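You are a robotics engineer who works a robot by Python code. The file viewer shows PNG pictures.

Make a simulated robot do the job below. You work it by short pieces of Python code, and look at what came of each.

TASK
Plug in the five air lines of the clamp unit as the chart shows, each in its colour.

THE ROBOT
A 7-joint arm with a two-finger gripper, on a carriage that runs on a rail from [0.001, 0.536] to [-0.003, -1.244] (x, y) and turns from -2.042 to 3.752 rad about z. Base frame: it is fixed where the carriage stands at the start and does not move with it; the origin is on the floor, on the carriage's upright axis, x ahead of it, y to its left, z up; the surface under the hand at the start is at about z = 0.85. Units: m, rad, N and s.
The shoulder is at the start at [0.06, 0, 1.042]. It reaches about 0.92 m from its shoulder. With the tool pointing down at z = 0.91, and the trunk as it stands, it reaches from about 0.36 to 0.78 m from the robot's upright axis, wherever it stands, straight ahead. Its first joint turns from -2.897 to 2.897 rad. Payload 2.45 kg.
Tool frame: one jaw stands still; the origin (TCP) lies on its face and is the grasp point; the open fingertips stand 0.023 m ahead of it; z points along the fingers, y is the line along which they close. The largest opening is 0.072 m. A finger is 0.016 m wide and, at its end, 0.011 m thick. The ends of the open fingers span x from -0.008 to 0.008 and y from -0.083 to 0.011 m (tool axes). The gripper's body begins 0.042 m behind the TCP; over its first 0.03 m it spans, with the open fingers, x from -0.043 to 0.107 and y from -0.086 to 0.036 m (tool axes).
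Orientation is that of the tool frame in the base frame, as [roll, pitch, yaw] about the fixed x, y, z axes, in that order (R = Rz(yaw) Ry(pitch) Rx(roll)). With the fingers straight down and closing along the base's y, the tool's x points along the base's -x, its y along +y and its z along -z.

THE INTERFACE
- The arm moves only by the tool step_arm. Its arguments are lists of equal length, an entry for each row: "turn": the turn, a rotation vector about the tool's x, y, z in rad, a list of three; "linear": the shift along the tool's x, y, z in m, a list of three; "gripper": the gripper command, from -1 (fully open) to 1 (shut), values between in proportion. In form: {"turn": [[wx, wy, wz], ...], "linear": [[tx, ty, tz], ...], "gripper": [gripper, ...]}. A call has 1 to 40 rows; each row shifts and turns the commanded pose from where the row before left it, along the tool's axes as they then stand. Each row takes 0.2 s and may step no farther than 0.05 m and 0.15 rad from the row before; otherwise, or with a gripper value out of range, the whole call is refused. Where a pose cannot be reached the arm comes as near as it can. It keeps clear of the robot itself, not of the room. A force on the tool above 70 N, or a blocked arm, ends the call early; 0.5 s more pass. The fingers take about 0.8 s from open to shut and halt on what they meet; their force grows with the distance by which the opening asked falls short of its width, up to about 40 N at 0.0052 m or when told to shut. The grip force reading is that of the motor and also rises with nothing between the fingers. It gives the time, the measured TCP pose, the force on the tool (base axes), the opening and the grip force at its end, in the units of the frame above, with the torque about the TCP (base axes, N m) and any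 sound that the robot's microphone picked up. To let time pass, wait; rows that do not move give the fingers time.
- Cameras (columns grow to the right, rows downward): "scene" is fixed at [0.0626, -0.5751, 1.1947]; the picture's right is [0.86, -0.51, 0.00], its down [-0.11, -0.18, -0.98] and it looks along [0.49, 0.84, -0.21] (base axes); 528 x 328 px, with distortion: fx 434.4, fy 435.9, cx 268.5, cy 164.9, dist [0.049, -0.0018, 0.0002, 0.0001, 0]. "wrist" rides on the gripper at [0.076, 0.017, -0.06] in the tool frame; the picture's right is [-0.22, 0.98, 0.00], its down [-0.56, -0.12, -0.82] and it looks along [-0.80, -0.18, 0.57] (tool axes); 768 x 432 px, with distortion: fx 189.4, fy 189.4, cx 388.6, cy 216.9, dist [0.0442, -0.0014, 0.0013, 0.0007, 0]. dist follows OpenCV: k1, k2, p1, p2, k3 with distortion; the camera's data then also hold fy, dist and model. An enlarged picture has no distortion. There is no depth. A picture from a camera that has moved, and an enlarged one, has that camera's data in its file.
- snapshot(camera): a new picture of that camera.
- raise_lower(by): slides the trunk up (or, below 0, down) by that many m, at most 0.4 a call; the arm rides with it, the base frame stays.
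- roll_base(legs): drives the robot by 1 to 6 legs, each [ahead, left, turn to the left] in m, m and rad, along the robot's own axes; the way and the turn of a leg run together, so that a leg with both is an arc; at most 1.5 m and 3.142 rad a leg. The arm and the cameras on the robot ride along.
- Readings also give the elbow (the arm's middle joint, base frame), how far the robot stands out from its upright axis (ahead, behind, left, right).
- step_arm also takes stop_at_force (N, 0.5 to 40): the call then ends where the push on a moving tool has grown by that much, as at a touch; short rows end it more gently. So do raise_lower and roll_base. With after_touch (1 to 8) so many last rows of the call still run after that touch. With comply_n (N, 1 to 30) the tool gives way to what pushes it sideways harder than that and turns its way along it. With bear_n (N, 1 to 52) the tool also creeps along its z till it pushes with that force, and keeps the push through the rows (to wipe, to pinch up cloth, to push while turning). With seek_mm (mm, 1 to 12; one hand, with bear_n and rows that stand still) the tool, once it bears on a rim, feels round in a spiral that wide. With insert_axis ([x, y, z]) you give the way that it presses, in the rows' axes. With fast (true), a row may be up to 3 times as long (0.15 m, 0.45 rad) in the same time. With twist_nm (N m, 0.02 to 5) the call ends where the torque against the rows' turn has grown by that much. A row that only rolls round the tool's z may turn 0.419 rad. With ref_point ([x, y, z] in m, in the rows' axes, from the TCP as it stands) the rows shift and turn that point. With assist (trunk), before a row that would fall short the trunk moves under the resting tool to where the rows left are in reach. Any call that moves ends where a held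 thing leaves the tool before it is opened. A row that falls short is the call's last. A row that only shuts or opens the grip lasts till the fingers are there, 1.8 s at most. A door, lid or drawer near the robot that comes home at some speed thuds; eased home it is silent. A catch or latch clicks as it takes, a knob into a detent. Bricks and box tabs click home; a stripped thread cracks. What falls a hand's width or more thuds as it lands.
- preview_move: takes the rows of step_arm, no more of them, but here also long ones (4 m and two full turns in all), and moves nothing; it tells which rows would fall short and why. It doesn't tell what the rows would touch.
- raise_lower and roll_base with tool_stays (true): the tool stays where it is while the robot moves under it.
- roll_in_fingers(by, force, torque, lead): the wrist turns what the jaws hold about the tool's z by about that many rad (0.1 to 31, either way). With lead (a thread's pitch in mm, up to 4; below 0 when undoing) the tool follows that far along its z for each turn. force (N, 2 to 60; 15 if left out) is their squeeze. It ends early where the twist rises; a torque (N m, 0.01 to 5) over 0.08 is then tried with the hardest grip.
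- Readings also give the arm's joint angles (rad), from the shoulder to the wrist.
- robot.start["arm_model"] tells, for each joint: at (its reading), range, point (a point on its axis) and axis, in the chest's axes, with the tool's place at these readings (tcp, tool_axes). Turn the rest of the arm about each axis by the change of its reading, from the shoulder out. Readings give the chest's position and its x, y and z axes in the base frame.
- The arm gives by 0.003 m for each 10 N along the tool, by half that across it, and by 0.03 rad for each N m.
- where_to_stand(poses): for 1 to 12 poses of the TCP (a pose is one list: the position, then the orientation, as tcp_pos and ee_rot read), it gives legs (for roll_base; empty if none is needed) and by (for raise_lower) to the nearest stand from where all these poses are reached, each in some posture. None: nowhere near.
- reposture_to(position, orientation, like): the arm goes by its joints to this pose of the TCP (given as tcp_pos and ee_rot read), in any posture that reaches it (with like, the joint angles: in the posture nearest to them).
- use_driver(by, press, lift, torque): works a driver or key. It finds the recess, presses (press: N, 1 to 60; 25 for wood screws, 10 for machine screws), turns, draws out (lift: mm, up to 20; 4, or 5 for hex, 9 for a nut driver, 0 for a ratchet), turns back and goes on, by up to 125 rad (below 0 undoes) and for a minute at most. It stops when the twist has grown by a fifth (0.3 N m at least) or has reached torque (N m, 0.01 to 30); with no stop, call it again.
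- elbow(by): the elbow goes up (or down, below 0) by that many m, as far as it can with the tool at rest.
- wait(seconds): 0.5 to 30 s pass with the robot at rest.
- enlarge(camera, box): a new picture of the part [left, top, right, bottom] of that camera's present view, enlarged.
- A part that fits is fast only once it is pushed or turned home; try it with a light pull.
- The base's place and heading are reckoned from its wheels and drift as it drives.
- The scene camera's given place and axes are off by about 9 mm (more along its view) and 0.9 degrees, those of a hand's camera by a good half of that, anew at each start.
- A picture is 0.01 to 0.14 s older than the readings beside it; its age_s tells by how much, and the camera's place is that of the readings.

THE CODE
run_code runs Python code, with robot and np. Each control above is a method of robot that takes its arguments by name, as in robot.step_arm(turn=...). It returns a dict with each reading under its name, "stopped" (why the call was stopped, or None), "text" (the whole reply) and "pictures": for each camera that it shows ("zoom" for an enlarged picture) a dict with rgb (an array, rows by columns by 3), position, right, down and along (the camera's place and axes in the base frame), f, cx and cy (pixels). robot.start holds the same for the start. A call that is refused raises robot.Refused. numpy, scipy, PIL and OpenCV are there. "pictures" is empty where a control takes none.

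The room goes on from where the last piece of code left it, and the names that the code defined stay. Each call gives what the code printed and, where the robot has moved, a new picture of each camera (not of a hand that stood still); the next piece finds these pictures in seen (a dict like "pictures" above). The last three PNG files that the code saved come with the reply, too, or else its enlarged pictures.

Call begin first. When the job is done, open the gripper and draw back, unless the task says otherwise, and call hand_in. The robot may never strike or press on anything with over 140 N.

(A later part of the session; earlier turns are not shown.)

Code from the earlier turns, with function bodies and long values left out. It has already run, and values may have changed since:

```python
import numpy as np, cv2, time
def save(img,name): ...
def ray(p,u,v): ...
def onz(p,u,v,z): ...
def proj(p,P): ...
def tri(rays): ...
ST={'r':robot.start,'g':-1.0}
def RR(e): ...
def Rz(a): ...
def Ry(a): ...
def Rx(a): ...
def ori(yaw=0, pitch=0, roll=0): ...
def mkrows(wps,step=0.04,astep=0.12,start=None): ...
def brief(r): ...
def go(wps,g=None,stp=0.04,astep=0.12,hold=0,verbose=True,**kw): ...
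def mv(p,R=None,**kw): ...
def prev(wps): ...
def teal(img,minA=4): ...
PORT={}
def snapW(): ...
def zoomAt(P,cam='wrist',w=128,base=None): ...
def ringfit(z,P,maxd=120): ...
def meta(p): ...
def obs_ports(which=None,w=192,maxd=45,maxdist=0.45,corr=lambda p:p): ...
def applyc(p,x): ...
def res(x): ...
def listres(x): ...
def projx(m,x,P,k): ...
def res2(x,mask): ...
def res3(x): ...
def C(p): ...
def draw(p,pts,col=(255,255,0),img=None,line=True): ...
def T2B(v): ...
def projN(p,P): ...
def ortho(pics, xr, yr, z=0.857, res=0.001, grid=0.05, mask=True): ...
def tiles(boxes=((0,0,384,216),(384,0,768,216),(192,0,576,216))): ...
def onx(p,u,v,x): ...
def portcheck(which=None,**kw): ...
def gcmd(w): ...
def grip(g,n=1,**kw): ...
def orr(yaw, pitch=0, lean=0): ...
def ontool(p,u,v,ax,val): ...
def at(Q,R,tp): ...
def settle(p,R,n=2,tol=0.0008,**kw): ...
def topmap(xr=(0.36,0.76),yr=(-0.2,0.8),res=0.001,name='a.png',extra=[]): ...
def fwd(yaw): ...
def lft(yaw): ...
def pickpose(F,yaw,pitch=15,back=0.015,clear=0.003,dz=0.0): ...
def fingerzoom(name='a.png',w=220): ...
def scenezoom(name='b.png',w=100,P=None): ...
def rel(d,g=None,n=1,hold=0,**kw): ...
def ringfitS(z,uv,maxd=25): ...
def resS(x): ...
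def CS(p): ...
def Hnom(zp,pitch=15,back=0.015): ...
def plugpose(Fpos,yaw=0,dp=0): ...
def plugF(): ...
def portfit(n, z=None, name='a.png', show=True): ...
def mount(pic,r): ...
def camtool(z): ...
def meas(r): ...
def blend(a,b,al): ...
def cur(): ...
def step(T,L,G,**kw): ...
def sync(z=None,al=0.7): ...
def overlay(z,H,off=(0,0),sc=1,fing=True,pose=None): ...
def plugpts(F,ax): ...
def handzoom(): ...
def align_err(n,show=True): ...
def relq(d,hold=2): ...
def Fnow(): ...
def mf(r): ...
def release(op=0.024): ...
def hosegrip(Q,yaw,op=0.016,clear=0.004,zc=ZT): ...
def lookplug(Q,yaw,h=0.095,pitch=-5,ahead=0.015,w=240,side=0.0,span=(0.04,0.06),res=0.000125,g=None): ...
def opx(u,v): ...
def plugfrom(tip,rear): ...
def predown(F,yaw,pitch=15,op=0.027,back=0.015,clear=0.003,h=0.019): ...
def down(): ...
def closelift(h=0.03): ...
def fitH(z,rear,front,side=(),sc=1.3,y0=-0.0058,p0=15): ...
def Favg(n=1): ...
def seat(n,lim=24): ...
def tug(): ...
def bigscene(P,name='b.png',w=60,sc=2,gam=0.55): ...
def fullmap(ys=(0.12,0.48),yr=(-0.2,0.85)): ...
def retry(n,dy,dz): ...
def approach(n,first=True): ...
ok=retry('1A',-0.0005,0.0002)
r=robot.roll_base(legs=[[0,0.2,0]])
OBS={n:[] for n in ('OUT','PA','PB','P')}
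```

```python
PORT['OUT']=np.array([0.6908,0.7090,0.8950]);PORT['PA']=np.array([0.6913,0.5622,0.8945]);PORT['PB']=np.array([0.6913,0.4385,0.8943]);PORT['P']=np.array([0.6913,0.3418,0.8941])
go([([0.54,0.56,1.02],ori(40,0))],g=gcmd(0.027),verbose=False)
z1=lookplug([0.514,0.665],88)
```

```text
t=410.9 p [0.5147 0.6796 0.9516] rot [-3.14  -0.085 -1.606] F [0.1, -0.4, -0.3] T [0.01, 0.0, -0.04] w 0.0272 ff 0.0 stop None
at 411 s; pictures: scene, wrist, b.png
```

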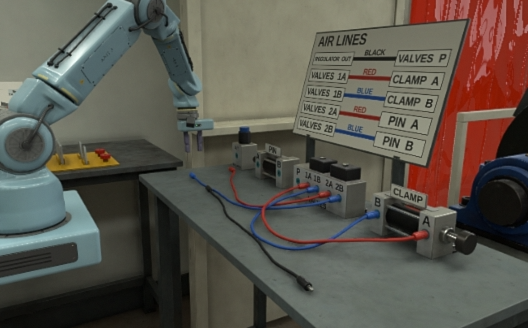

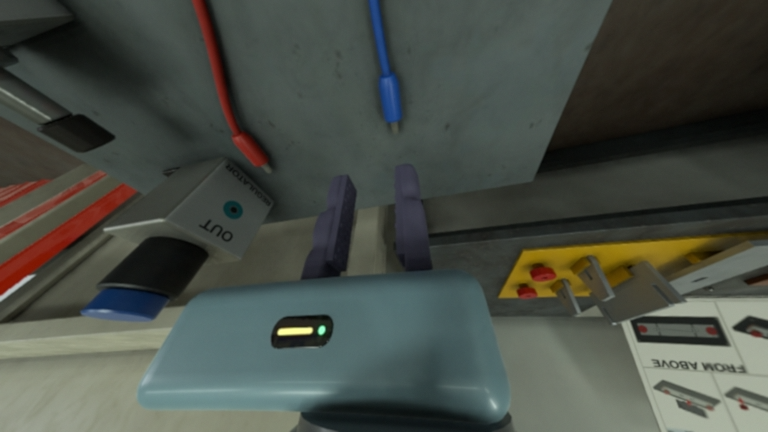

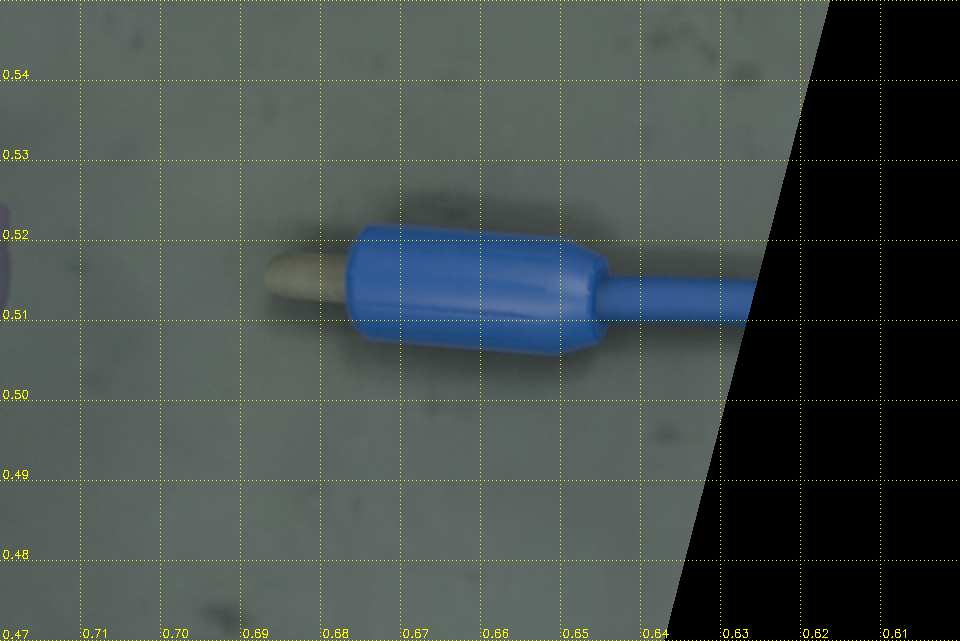

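```python
F,yaw=plugfrom((264,275),(602,300))
predown(F,yaw);down();fingerzoom('c.png');closelift(0.012)
H=[-0.0147,-0.0063,0.0222,15]
go([plugpose([0.565,0.65,0.90],68),plugpose([0.62,0.575,0.905],42),plugpose([0.648,0.50,0.90],15),plugpose(PORT['PB']+[-0.04,0.008,-0.002])],stp=0.012,astep=0.08,hold=2)
e=align_err('PB');scenezoom(w=260);
```

```text
F [0.5147 0.6749] yaw 85.7698492919707 len 0.04236541189461045
t=413.9 p [0.5038 0.6571 0.894 ] rot [-3.141  0.264 -1.644] F [0.1, -0.1, 0.4] T [0.03, 0.02, -0.04] w 0.0272 ff 0.0 stop None
target [0.5031 0.6561 0.8933]
t=417.6 p [0.5033 0.6558 0.8738] rot [-3.141  0.264 -1.644] F [-0.2, -0.8, 0.3] T [0.03, 0.03, 0.01] w 0.0272 ff 0.0 stop stopped in row 9: the force on the tool changed by as much as was asked; the commanded pose now lies on the row's line, as far along as the tool got
target [0.5031 0.6561 0.8743]
t=418.1 p [0.5032 0.6558 0.8738] rot [-3.139  0.264 -1.644] F [-0.5, -0.4, 3.4] T [0.0, 0.05, 0.0] w 0.0272 ff 0.1 stop None
t=418.9 p [0.5033 0.6557 0.8738] rot [ 3.141  0.257 -1.645] F [-0.1, -0.3, 3.5] T [-0.01, -0.03, 0.0] w 0.0171 ff 0.1 stop None
t=419.9 p [0.5033 0.6556 0.8738] rot [ 3.141  0.258 -1.645] F [0.1, -0.3, 3.5] T [0.01, -0.02, 0.01] w 0.0133 ff 39.7 stop None
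t=422.1 p [0.503  0.6593 0.8863] rot [ 3.141  0.257 -1.645] F [0.5, 0.0, -0.9] T [0.02, -0.02, 0.01] w 0.0133 ff 40.3 stop None
t=427.3 p [0.6302 0.4537 0.9105] rot [3.136 0.259 3.14 ] F [0.5, 1.0, -0.9] T [0.04, -0.02, 0.0] w 0.0133 ff 39.7 stop None
PB [0.6913 0.4369 0.8914] d mm [ 0.  -1.6 -2.9] seen 0.47 inside 0.991
tip [0.6613 0.4461 0.8894] port-tip mm [29.969  -9.1528  2.0384] axis [ 1.     -0.0009 -0.0043]
at 427 s; pictures: scene, wrist, c.png, a.png, b.png
```

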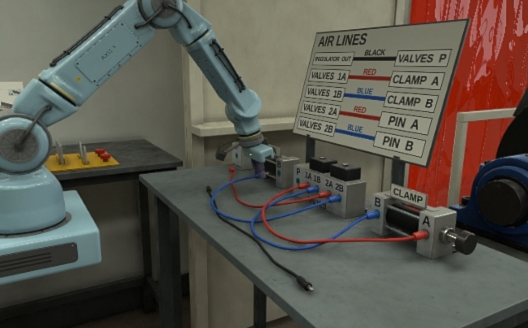

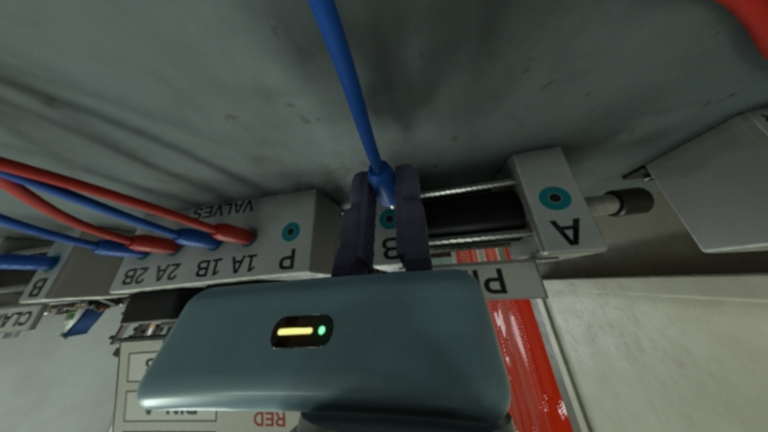

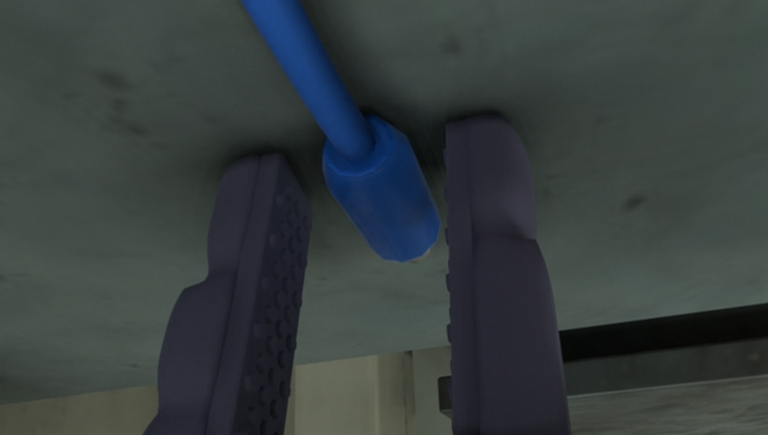

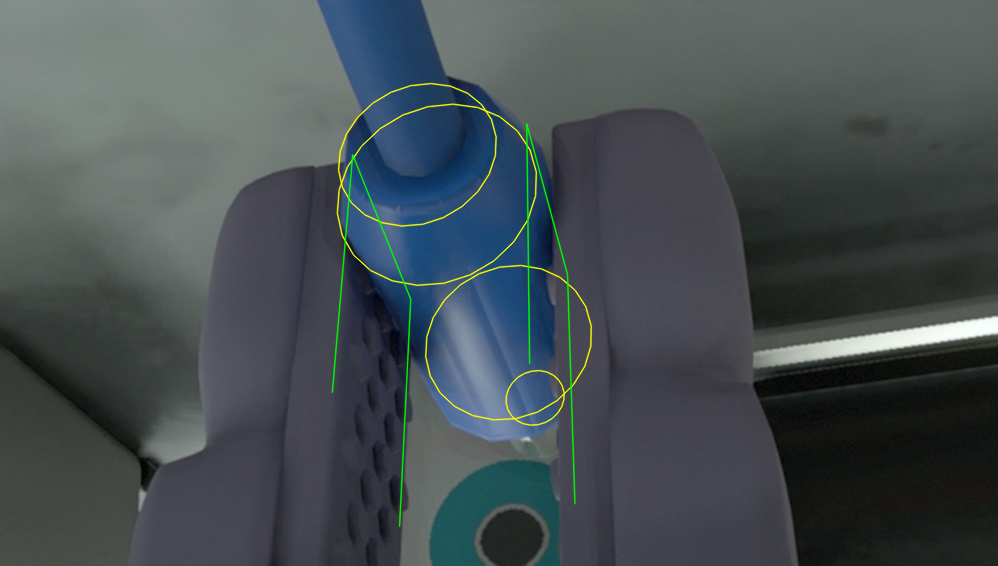

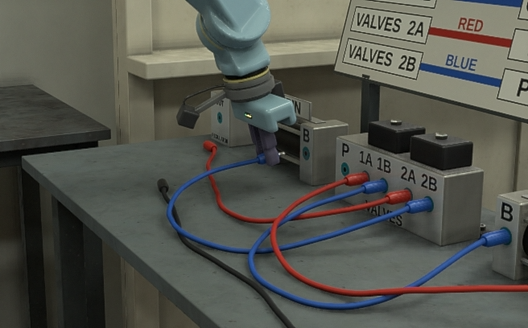

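```python
zh=handzoom()
im=cv2.resize(np.ascontiguousarray(zh['rgb']),None,fx=1.3,fy=1.3,interpolation=cv2.INTER_CUBIC)
save(255*(im/255.)**0.5,'c.png')
H=fitH(zh,[(356,190),(385,208),(440,204),(470,185),(345,160)],[(450,423),(488,440),(535,436)],[(420,378),(435,403)],p0=11)
save(overlay(zh,H,sc=1.3),'a.png')
zs=CS(zoomAt(T2B([0,0,0.015]),cam='scene',base=CS(robot.snapshot(camera='scene')['pictures']['scene']),w=60));save(overlay(zs,H,sc=2,pose=cur()),'b.png')
```

```text
H [-14.8934  -5.8316  19.1952   8.4097] rms 0.41433881941626305 sd [0.5872 0.1448 0.4565 0.5429]
at 427 s; pictures: c.png, a.png, b.png
```

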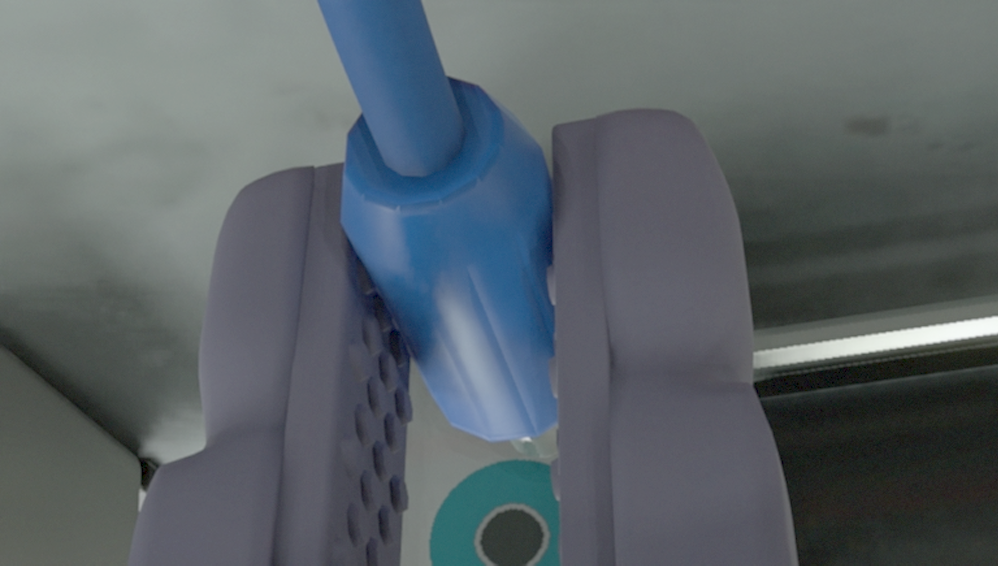

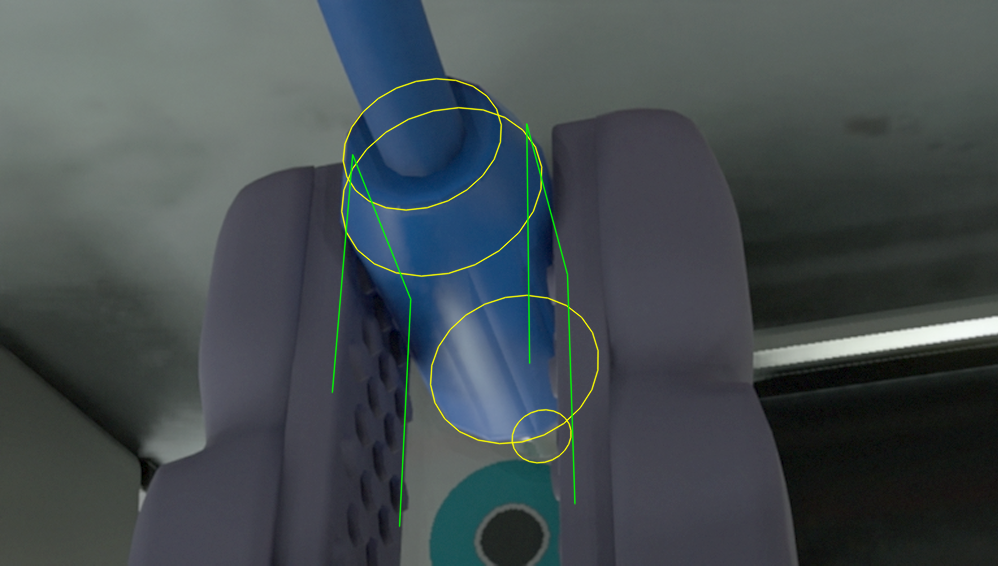

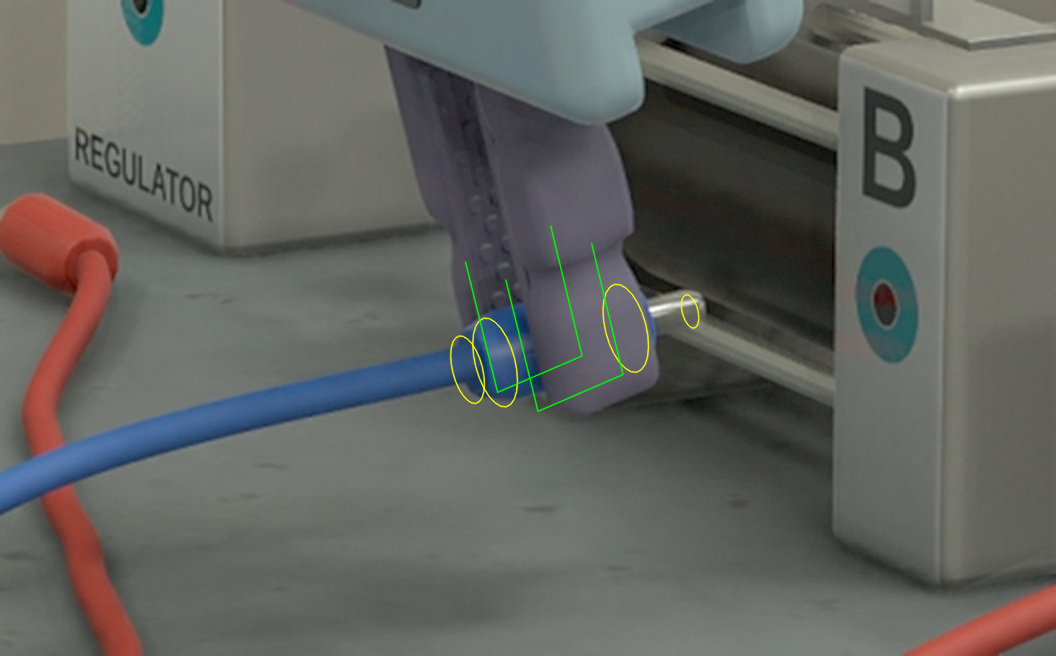

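```python
H[1]=-0.0062;H[2]+=0.0002
mv(*plugpose(PORT['PB']+[-0.04,0.008,-0.004],dp=2),stp=0.008,hold=2)
ok=approach('PB',first=False);print(ok)
if ok: seat('PB',lim=20);tug()
bigscene(PORT['PB']+[0,0,0.02],w=70);
```

```text
t=428.1 p [0.6332 0.4534 0.909 ] rot [-3.137  0.179  3.141] F [0.4, -0.6, 0.3] T [0.03, -0.04, -0.02] w 0.0133 ff 39.8 stop None
PB [0.6913 0.4377 0.8936] d mm [ 0.  -0.8 -0.7] seen 0.33 inside 0.995
tip [0.6642 0.4468 0.8916] port-tip mm [27.1254 -9.0581  2.0043] axis [ 0.9995 -0.0015  0.0324]
t=429.2 p [0.6445 0.4441 0.9088] rot [-3.137  0.179  3.141] F [0.0, 0.5, -0.6] T [-0.01, -0.01, 0.0] w 0.0133 ff 39.9 stop None
PB [0.6913 0.4382 0.8926] d mm [ 0.  -0.3 -1.7] seen 0.28 inside 0.992
tip [0.6759 0.4376 0.8915] port-tip mm [15.3933  0.5665  1.1111] axis [ 0.9995 -0.0002  0.0324]
t=430.5 p [0.6551 0.4454 0.9106] rot [-3.137  0.181  3.141] F [0.2, -0.2, 0.0] T [0.01, -0.04, 0.0] w 0.0133 ff 39.6 stop None
PB [0.6913 0.4379 0.8941] d mm [ 0.  -0.6 -0.2] seen 0.38 inside 0.949
tip [0.6852 0.4389 0.8937] port-tip mm [ 6.0549 -1.0386  0.3638] axis [ 0.9994 -0.0017  0.0336]
t=431.1 p [0.6568 0.4448 0.9106] rot [-3.137  0.179  3.141] F [-0.4, 0.6, -0.2] T [-0.03, 0.03, 0.0] w 0.0133 ff 39.9 stop None
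t=434.3 p [0.668  0.4436 0.9108] rot [-3.137  0.178  3.139] F [0.2, 0.2, 1.2] T [0.01, -0.03, -0.01] w 0.0133 ff 40.1 stop stopped in row 14: the force on the tool changed by as much as was asked; the commanded pose now lies on the row's line, as far along as the tool got
F [0.6852 0.4364 0.8934] pin in by mm 5.943738199521986
True
0 gap 5.2 [-5.45 -1.73  0.79] 0.0133
1 gap 5.3 [-9.14 -2.39  0.97] 0.0133
2 gap 4.5 [-12.04  -1.61   0.6 ] 0.0133
3 gap 1.2 [-10.15  -1.97   0.62] 0.0133
4 gap -0.4 [-12.37  -1.25   0.59] 0.0133
5 gap 0.2 [-16.83  -0.1    0.95] 0.0133
6 gap -0.2 [-23.85  -1.46   2.05] 0.0133
unload [-4.02 -0.94  0.23]
pull [ 2.67 -1.48 -0.65] [0.6918 0.437  0.8934]
press [-17.83  -2.47   1.61] [0.6908 0.4378 0.893 ]
rest [-6.06 -0.64  0.2 ]
at 443 s; pictures: scene, wrist, a.png, b.png
```

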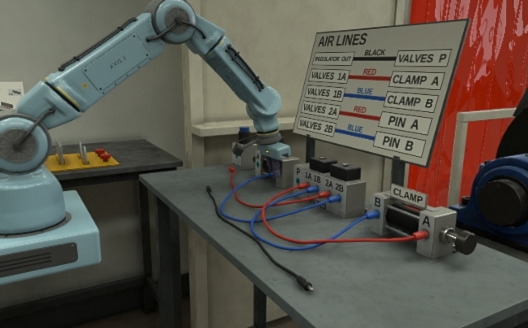

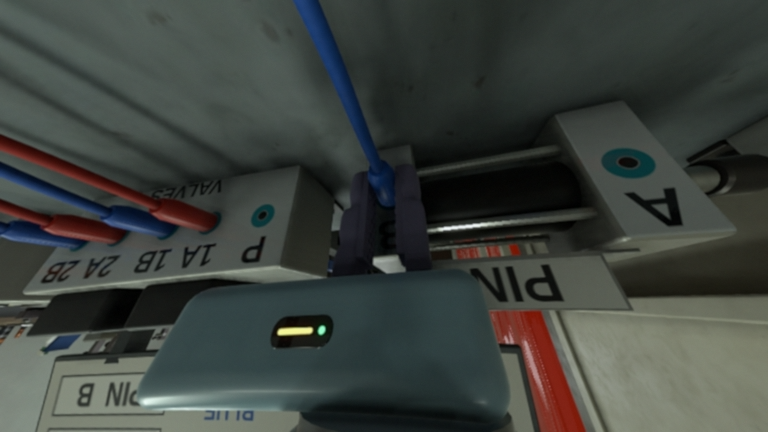

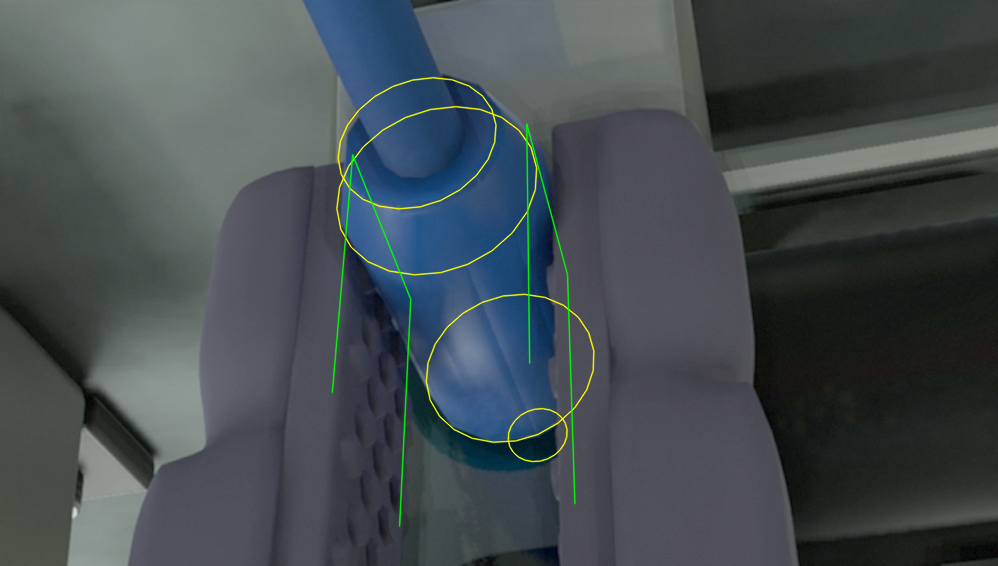

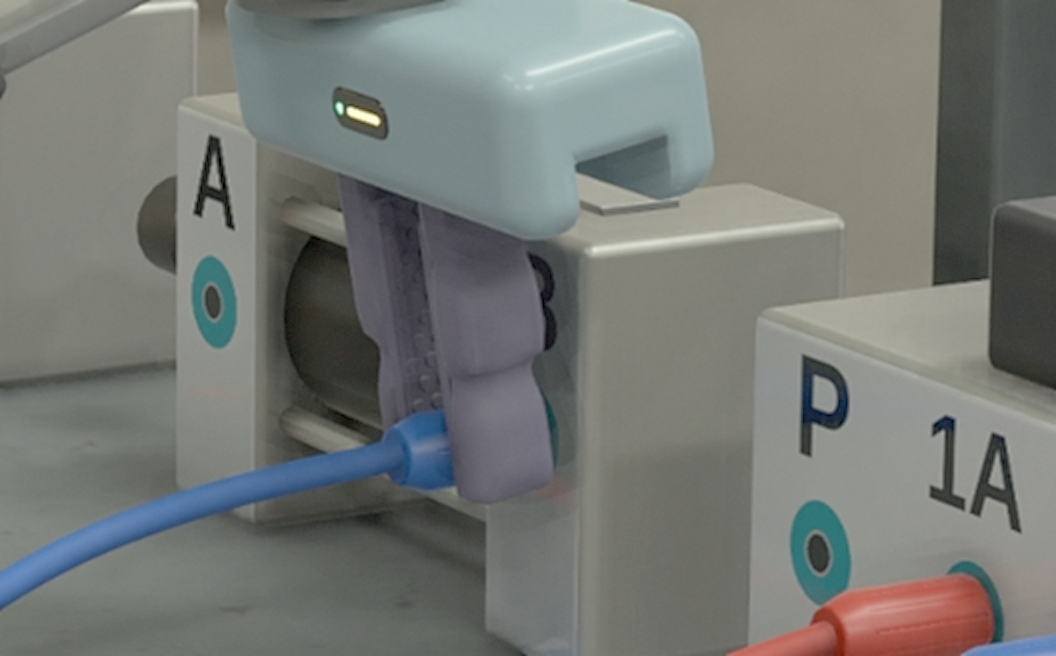

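```python
rel([-0.001,0,0],hold=1)
release(0.022)
bigscene(PORT['PB']+[-0.01,0.0,0],w=50,sc=1);
pics=fullmap(ys=(0.25,0.6))
```

```text
t=443.8 p [0.6735 0.4437 0.9106] rot [-3.139  0.177  3.141] F [-3.8, -0.5, 0.1] T [-0.02, 0.15, -0.05] w 0.0133 ff 39.7 stop None
t=444.6 p [0.6761 0.4448 0.9103] rot [-3.139  0.177  3.141] F [0.3, 0.7, -1.2] T [-0.01, 0.0, 0.03] w 0.0222 ff 0.1 stop None
t=445.3 p [0.6744 0.4468 0.9096] rot [-3.139  0.177  3.141] F [-0.6, 0.1, 0.1] T [0.03, -0.01, -0.01] w 0.0222 ff 0.1 stop None
t=446.4 p [0.6648 0.4464 0.9409] rot [-3.139  0.177  3.139] F [0.4, -0.2, -0.2] T [0.01, -0.01, 0.03] w 0.0222 ff 0.0 stop None
t=447.6 p [0.635  0.447  0.9909] rot [-3.137  0.18  -3.14 ] F [0.0, 0.5, -0.3] T [0.0, -0.01, 0.03] w 0.0222 ff 0.2 stop None
at 452 s; pictures: scene, wrist, b.png, a.png
```

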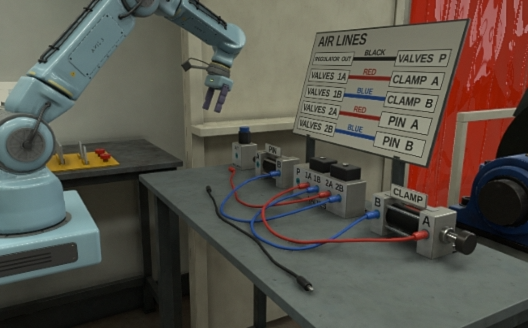

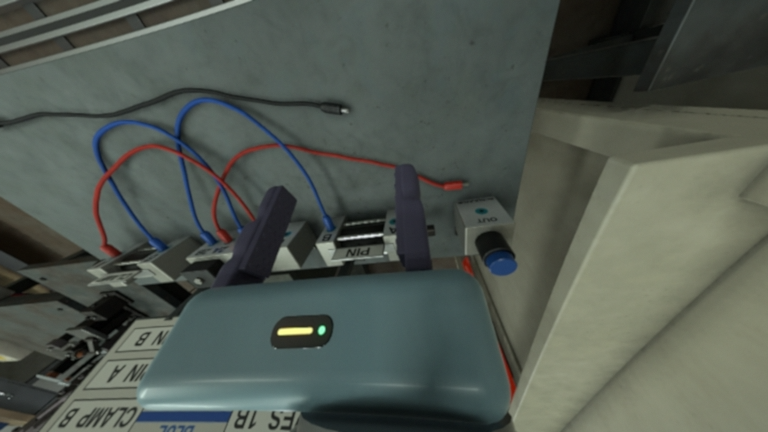

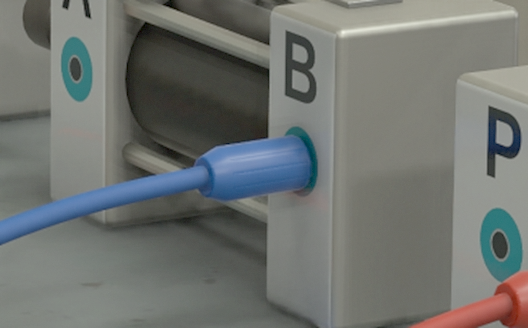

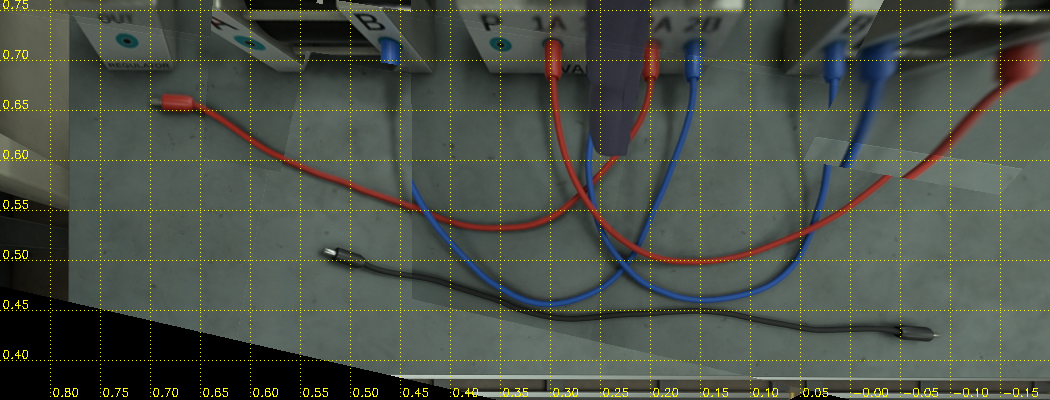

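```python
go([([0.56,0.58,1.06],ori(30,-10))],g=gcmd(0.017),verbose=False)
z1=lookplug([0.61,0.60],65,h=0.14,ahead=0.02,w=330,span=(0.07,0.11),res=0.00025)
```

```text
t=454.9 p [0.6192 0.6191 1.0005] rot [ 3.137 -0.086 -2.001] F [0.5, -0.7, -0.3] T [0.0, 0.0, -0.02] w 0.0166 ff 0.1 stop None
at 455 s; pictures: scene, wrist, b.png
```

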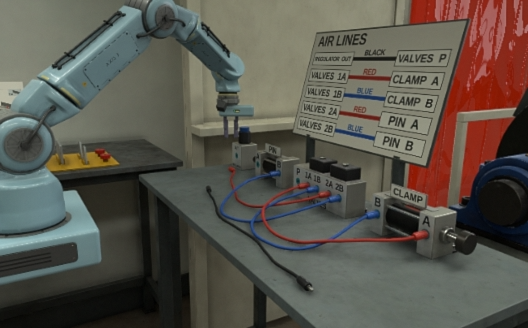

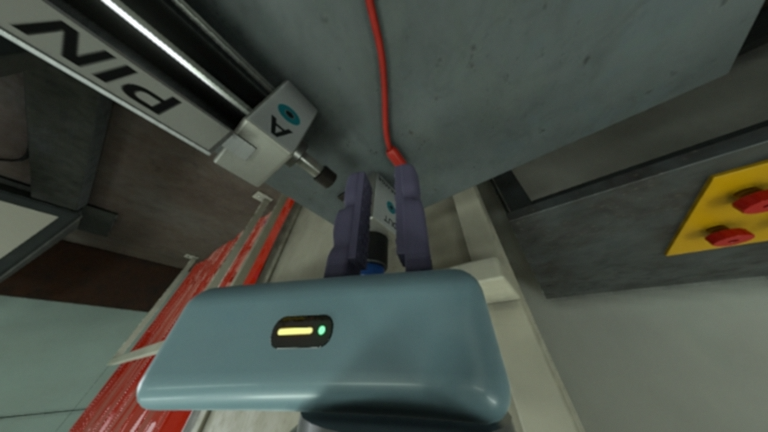

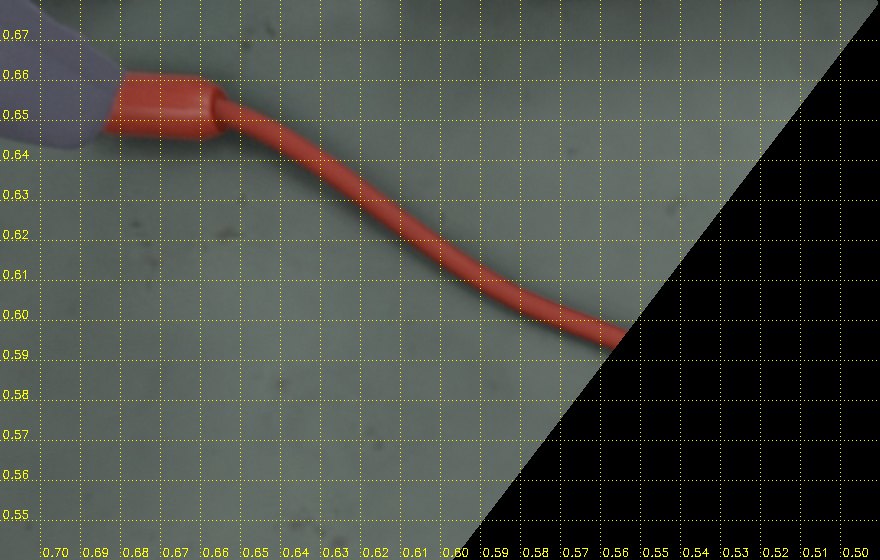

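```python
R=hosegrip([0.6005,0.57],68,op=0.017,clear=0.0045)
fingerzoom();
grip(gcmd(0.002),2)
if 0.004<ST['r']['width']<0.007:
    R=ori(74,0)
    go([([0.59,0.57,0.887],ori(69,0)),([0.545,0.568,0.887],R),([0.545,0.568,0.875],R)],stp=0.008,hold=2)
    grip(gcmd(0.016),2)
    rel(0.003*lft(74),hold=1);rel([0,0,0.05],n=3)
    z1=lookplug([0.595,0.672],90,h=0.10,w=300,g=gcmd(0.027))
```

```text
t=461.0 p [0.5932 0.5746 0.8737] rot [ 3.14   0.    -1.954] F [0.0, 1.2, 1.5] T [0.04, -0.04, 0.01] w 0.0166 ff 0.0 stop stopped in row 10: the force on the tool changed by as much as was asked; the commanded pose now lies on the row's line, as far along as the tool got
target [0.5935 0.5728 0.873 ]
t=462.1 p [0.5931 0.5746 0.8737] rot [ 3.139  0.    -1.954] F [0.3, -0.4, 1.1] T [0.03, -0.01, 0.02] w 0.0051 ff 15.2 stop None
t=464.6 p [0.5461 0.5684 0.8753] rot [ 3.14   0.    -1.849] F [-0.5, 0.0, 0.5] T [0.03, 0.02, -0.03] w 0.0051 ff 15.3 stop None
t=465.9 p [0.5462 0.5683 0.8755] rot [ 3.14   0.    -1.849] F [0.1, 0.9, 0.6] T [0.0, -0.02, 0.01] w 0.0164 ff 0.0 stop None
t=466.4 p [0.5432 0.5706 0.8741] rot [ 3.14   0.    -1.849] F [0.5, 0.0, 0.1] T [0.01, 0.01, 0.03] w 0.0164 ff 0.1 stop None
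t=467.4 p [0.5438 0.5693 0.9245] rot [ 3.14   0.    -1.849] F [-0.9, 0.0, 0.0] T [0.04, 0.01, 0.02] w 0.0164 ff 0.1 stop None
t=468.7 p [0.5944 0.6851 0.9574] rot [-3.138 -0.086 -1.574] F [0.2, 0.0, 0.3] T [0.02, -0.01, 0.0] w 0.0272 ff 0.1 stop None
at 469 s; pictures: scene, wrist, a.png, b.png
```

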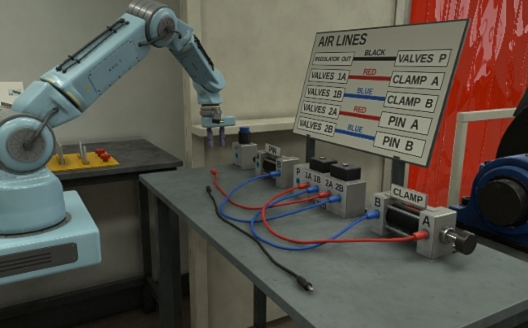

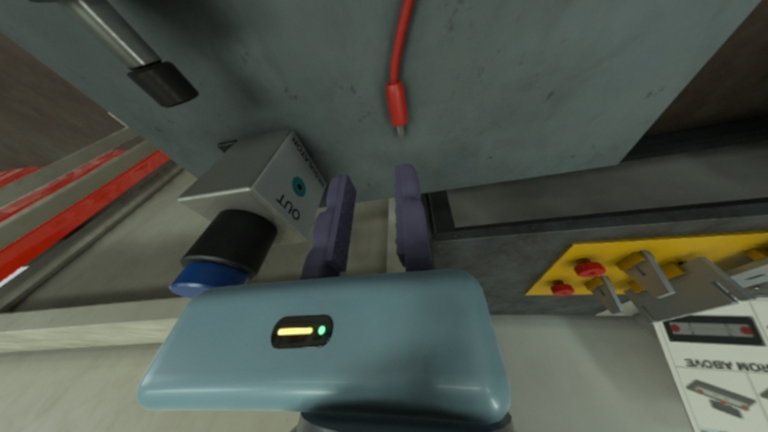

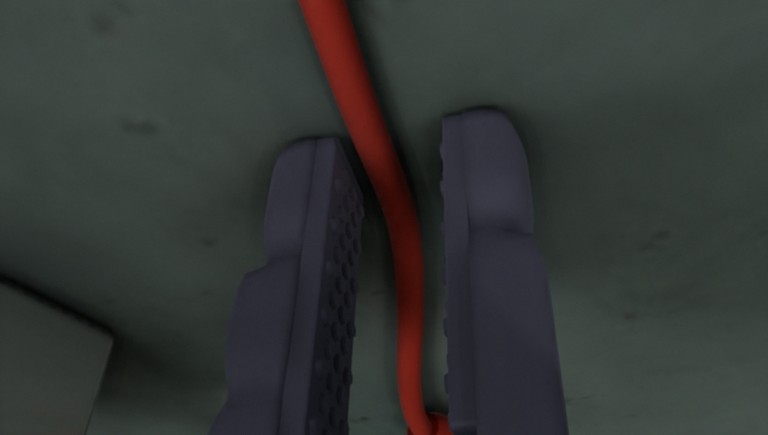

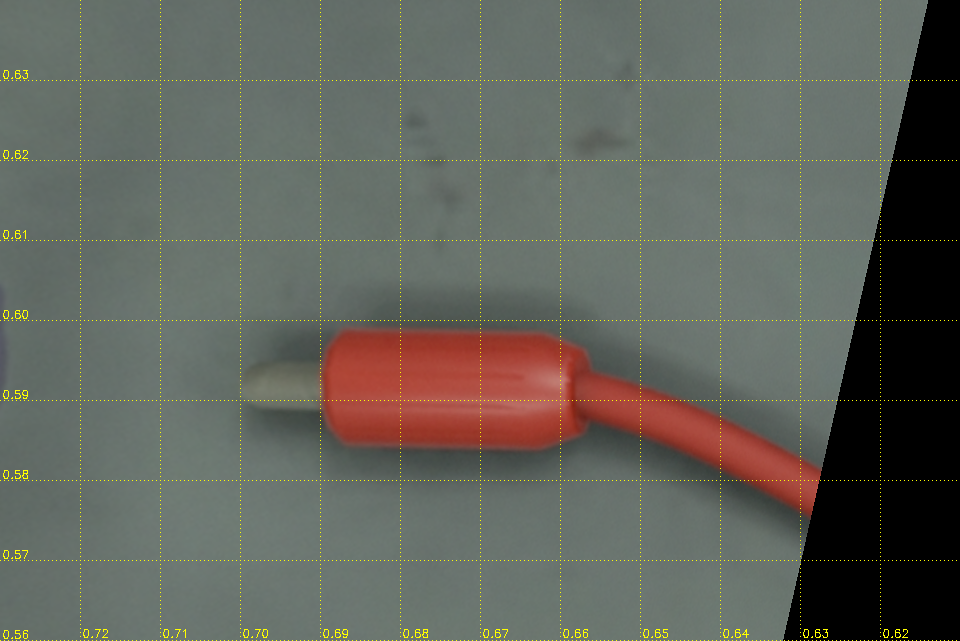

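```python
F,yaw=plugfrom((243,385),(582,392))
predown(F,yaw);down();fingerzoom('c.png');closelift(0.015)
H=[-0.0147,-0.0061,0.0221,15]
go([plugpose([0.60,0.67,0.888],68),plugpose([0.63,0.62,0.893],33),plugpose(PORT['PA']+[-0.04,0.008,-0.002])],stp=0.012,astep=0.08,hold=2)
e=align_err('PA');scenezoom(w=260);
```

```text
F [0.5916 0.6874] yaw 88.81706941480363 len 0.042384032960538276
t=471.7 p [0.5812 0.6689 0.8947] rot [ 3.139  0.26  -1.586] F [0.2, 0.3, -0.6] T [0.02, 0.01, 0.0] w 0.0272 ff 0.0 stop None
target [0.581  0.6681 0.8933]
t=475.3 p [0.5802 0.6679 0.8742] rot [ 3.141  0.263 -1.596] F [-0.7, 0.2, 0.7] T [-0.02, -0.03, -0.01] w 0.0272 ff 0.4 stop stopped in row 8: the force on the tool changed by as much as was asked; the commanded pose now lies on the row's line, as far along as the tool got
target [0.581  0.6681 0.8743]
t=475.7 p [0.5803 0.6679 0.8742] rot [ 3.141  0.263 -1.596] F [-0.8, 0.3, 0.1] T [-0.02, 0.06, -0.03] w 0.0272 ff 0.0 stop None
t=476.4 p [0.5798 0.668  0.8742] rot [-3.141  0.263 -1.596] F [0.3, -0.1, 2.7] T [-0.03, -0.02, 0.0] w 0.0173 ff 0.1 stop None
t=477.4 p [0.5798 0.668  0.8742] rot [-3.141  0.263 -1.596] F [0.9, -0.9, 2.8] T [0.01, 0.02, 0.02] w 0.0133 ff 39.1 stop None
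t=478.7 p [0.581  0.6685 0.8885] rot [-3.141  0.263 -1.596] F [0.0, 0.0, -0.3] T [0.04, -0.03, 0.0] w 0.0133 ff 39.7 stop None
t=483.3 p [0.6323 0.577  0.9113] rot [-3.141  0.259 -3.139] F [0.5, 0.1, 0.3] T [-0.03, 0.01, 0.03] w 0.0133 ff 40.1 stop None
PA [0.6913 0.5621 0.8932] d mm [ 0.  -0.1 -1.3] seen 0.52 inside 0.992
tip [0.6632 0.5715 0.8913] port-tip mm [28.0644 -9.43    1.8935] axis [ 1.      0.0025 -0.0034]
at 483 s; pictures: scene, wrist, c.png, a.png, b.png
```

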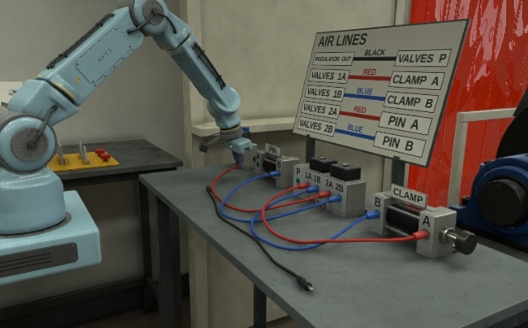

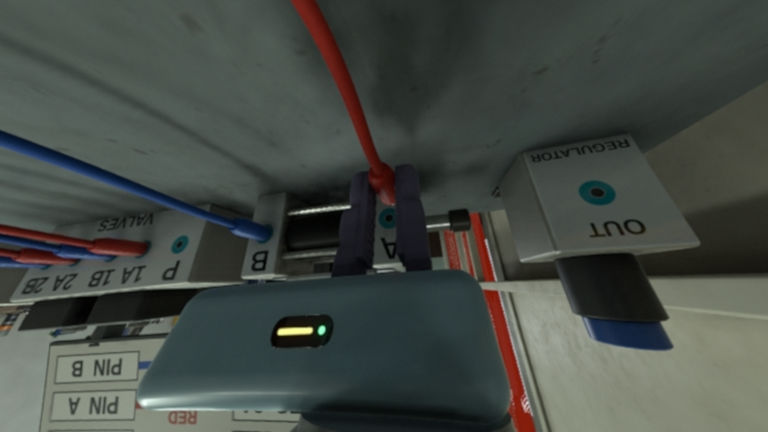

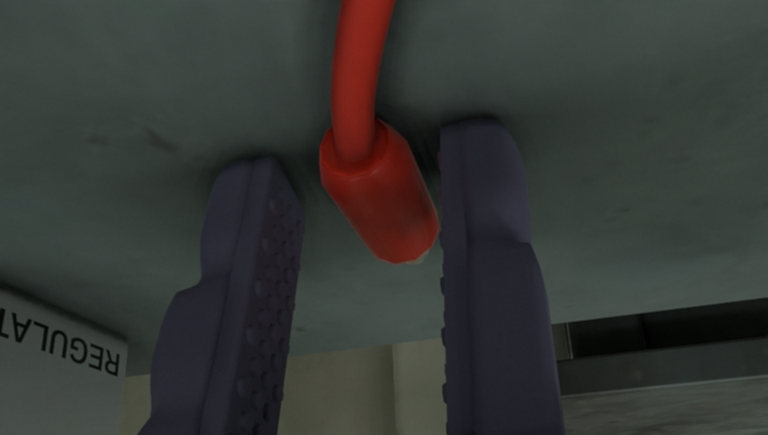

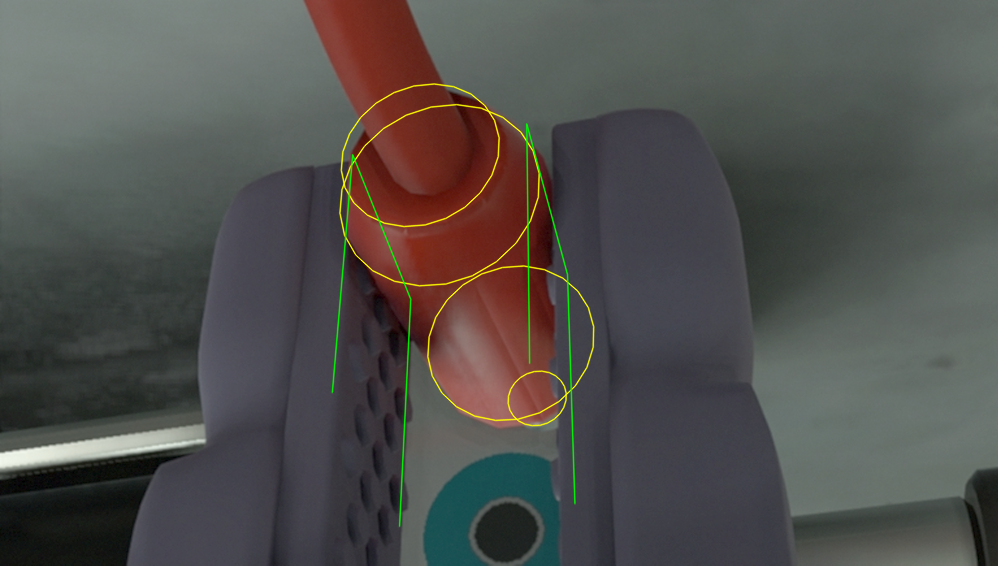

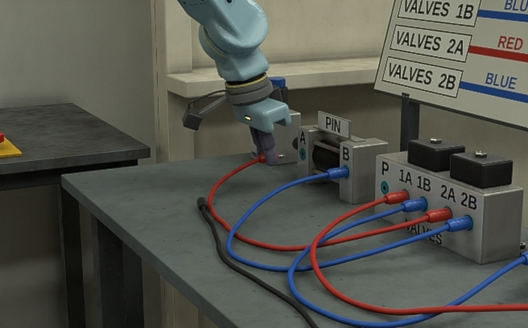

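```python
H=[-0.0155,-0.0060,0.0220,15]
ok=approach('PA',first=False);print(ok)
if ok: seat('PA',lim=20);tug()
bigscene(PORT['PA']+[-0.01,0,0],w=44);
```

```text
PA [0.6913 0.5621 0.8932] d mm [ 0.  -0.1 -1.3] seen 0.52 inside 0.992
tip [0.664  0.5716 0.8916] port-tip mm [27.3168 -9.5323  1.5925] axis [ 1.      0.0025 -0.0034]
t=484.4 p [0.644  0.5679 0.9105] rot [-3.139  0.259 -3.138] F [-0.8, 0.9, -0.3] T [0.02, -0.04, 0.02] w 0.0133 ff 39.7 stop None
PA [0.6913 0.5621 0.8946] d mm [ 0.  -0.1  0.1] seen 0.36 inside 0.991
tip [0.6767 0.5623 0.8931] port-tip mm [14.5849 -0.1575  1.5334] axis [ 1.      0.0018 -0.0025]
t=485.7 p [0.6524 0.5668 0.9128] rot [-3.139  0.259 -3.138] F [-0.5, -0.3, 0.9] T [-0.02, 0.0, 0.02] w 0.0133 ff 39.7 stop None
PA [0.6913 0.5625 0.8941] d mm [ 0.   0.3 -0.4] seen 0.24 inside 0.985
tip [0.6863 0.562  0.8942] port-tip mm [ 5.0258  0.4937 -0.1394] axis [ 1.      0.0013 -0.003 ]
t=486.3 p [0.6539 0.5678 0.9131] rot [-3.139  0.259 -3.138] F [-0.3, 0.3, -0.4] T [0.01, 0.01, 0.01] w 0.0133 ff 39.8 stop None
t=489.5 p [0.6658 0.5679 0.9121] rot [-3.139  0.259 -3.139] F [1.0, -0.5, -0.6] T [-0.02, 0.01, -0.05] w 0.0133 ff 39.3 stop stopped in row 14: the force on the tool changed by as much as was asked; the commanded pose now lies on the row's line, as far along as the tool got
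F [0.6857 0.5624 0.8944] pin in by mm 6.4141929724714775
True
0 gap 5.3 [-3.26 -1.47 -1.85] 0.0133
1 gap 6.2 [-6.48 -0.61 -1.68] 0.0133
2 gap 3.9 [-10.29  -2.06   0.44] 0.0133
3 gap 3.3 [-12.8   -1.92   0.85] 0.0133
4 gap 0.6 [-9.55 -2.73 -0.67] 0.0133
5 gap -0.2 [-12.96  -2.72   0.23] 0.0133
6 gap -0.1 [-20.14  -3.06   0.98] 0.0133
unload [-3.72 -1.57 -1.01]
pull [ 2.56 -0.76 -0.3 ] [0.6921 0.5626 0.8943]
press [-19.47  -2.34   1.36] [0.6914 0.562  0.8934]
rest [-9.91 -1.59  0.15]
at 499 s; pictures: scene, wrist, a.png, b.png
```

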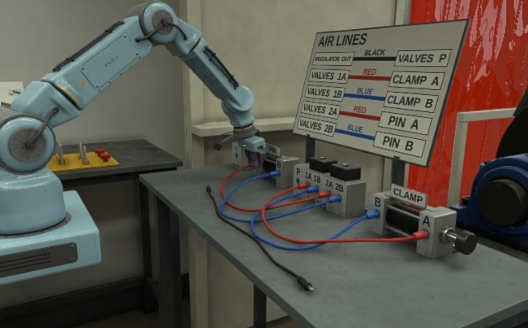

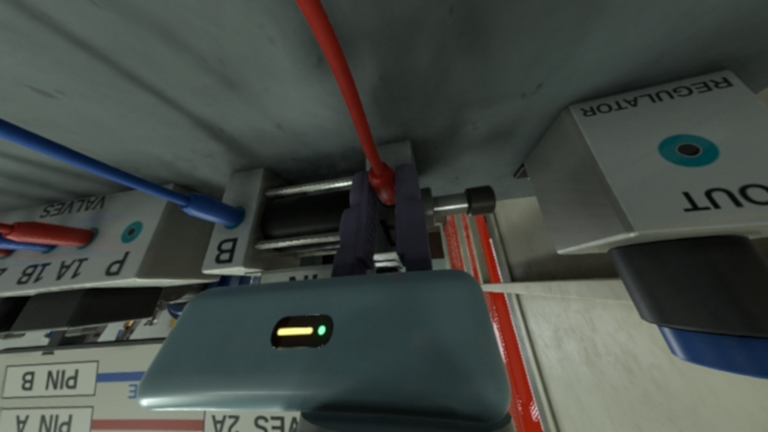

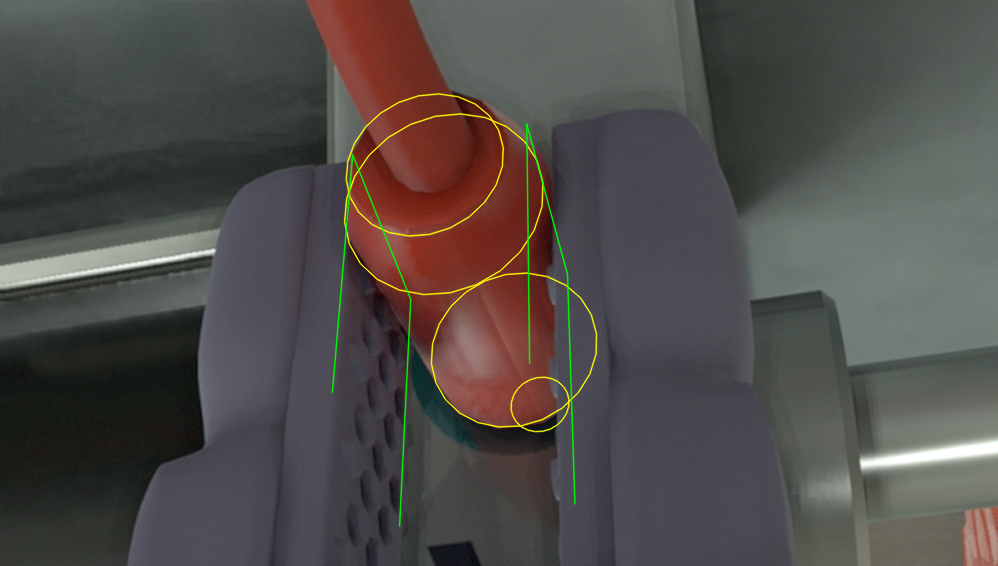

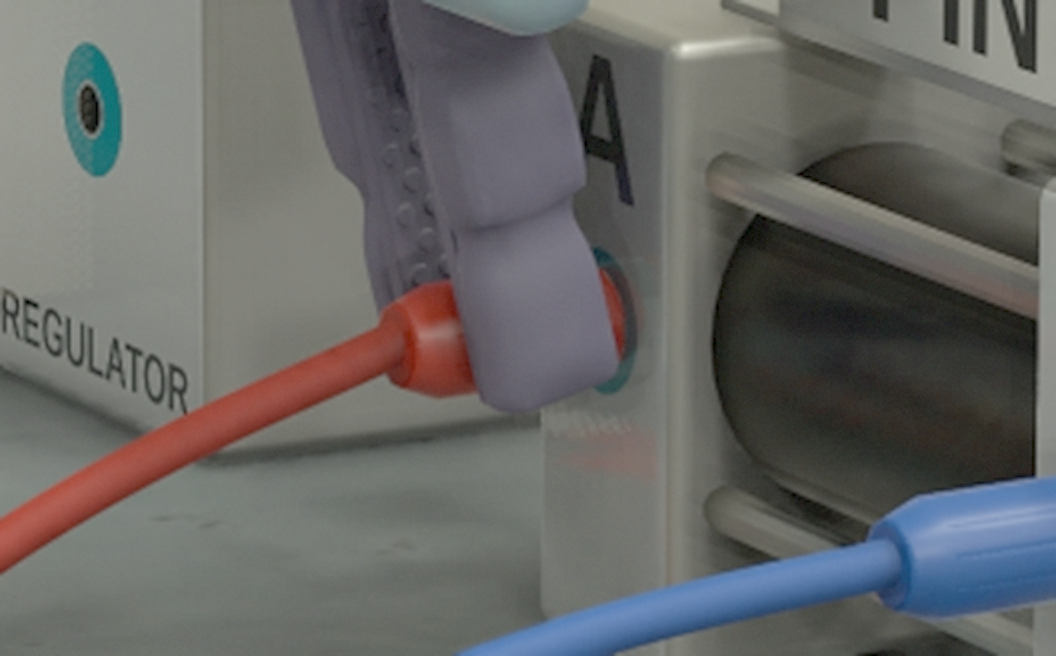

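```python
rel([-0.0025,0,0],hold=1)
release(0.022)
K1=C(zoomAt([0.72,0.709,0.97],base=C(snapW()),w=300))
bigscene(PORT['PA']+[-0.01,0.0,0],w=50,sc=1);
pics=fullmap(ys=(0.25,0.6))
K3=bigscene([0.71,0.709,0.95],name='c.png',w=70,sc=2,gam=0.7)
K3d=dict(K3)
im=cv2.imread('c.png')[...,::-1].copy();K3d['f']*=2;K3d['cx']=K3['cx']*2+.5;K3d['cy']=K3['cy']*2+.5
for z_ in (0.94,0.96,0.98,1.0):
    im=draw(K3d,[[x_,0.709,z_] for x_ in (0.69,0.70,0.71,0.72,0.73,0.74,0.75)],img=im)
save(im,'c.png')
```

```text
t=499.1 p [0.6712 0.5696 0.9113] rot [-3.141  0.257 -3.14 ] F [-0.1, -0.2, -0.4] T [-0.01, 0.03, -0.04] w 0.0133 ff 39.5 stop None
t=499.9 p [0.6713 0.5702 0.9113] rot [ 3.141  0.257 -3.14 ] F [0.8, 1.1, -0.4] T [0.0, 0.0, 0.0] w 0.0218 ff 0.0 stop None
t=500.4 p [0.6689 0.5704 0.9122] rot [-3.141  0.257 -3.14 ] F [-0.5, 0.0, 0.7] T [0.0, 0.0, -0.03] w 0.0218 ff 0.1 stop None
t=501.5 p [0.6606 0.5718 0.9417] rot [-3.141  0.257 -3.14 ] F [-0.6, -0.1, -1.0] T [0.0, -0.01, 0.0] w 0.0218 ff 0.1 stop None
t=502.7 p [0.6312 0.5704 0.9926] rot [-3.141  0.257 -3.14 ] F [0.4, -0.3, -0.1] T [-0.01, 0.02, -0.01] w 0.0218 ff 0.0 stop None
at 507 s; pictures: scene, wrist, b.png, a.png, c.png
```

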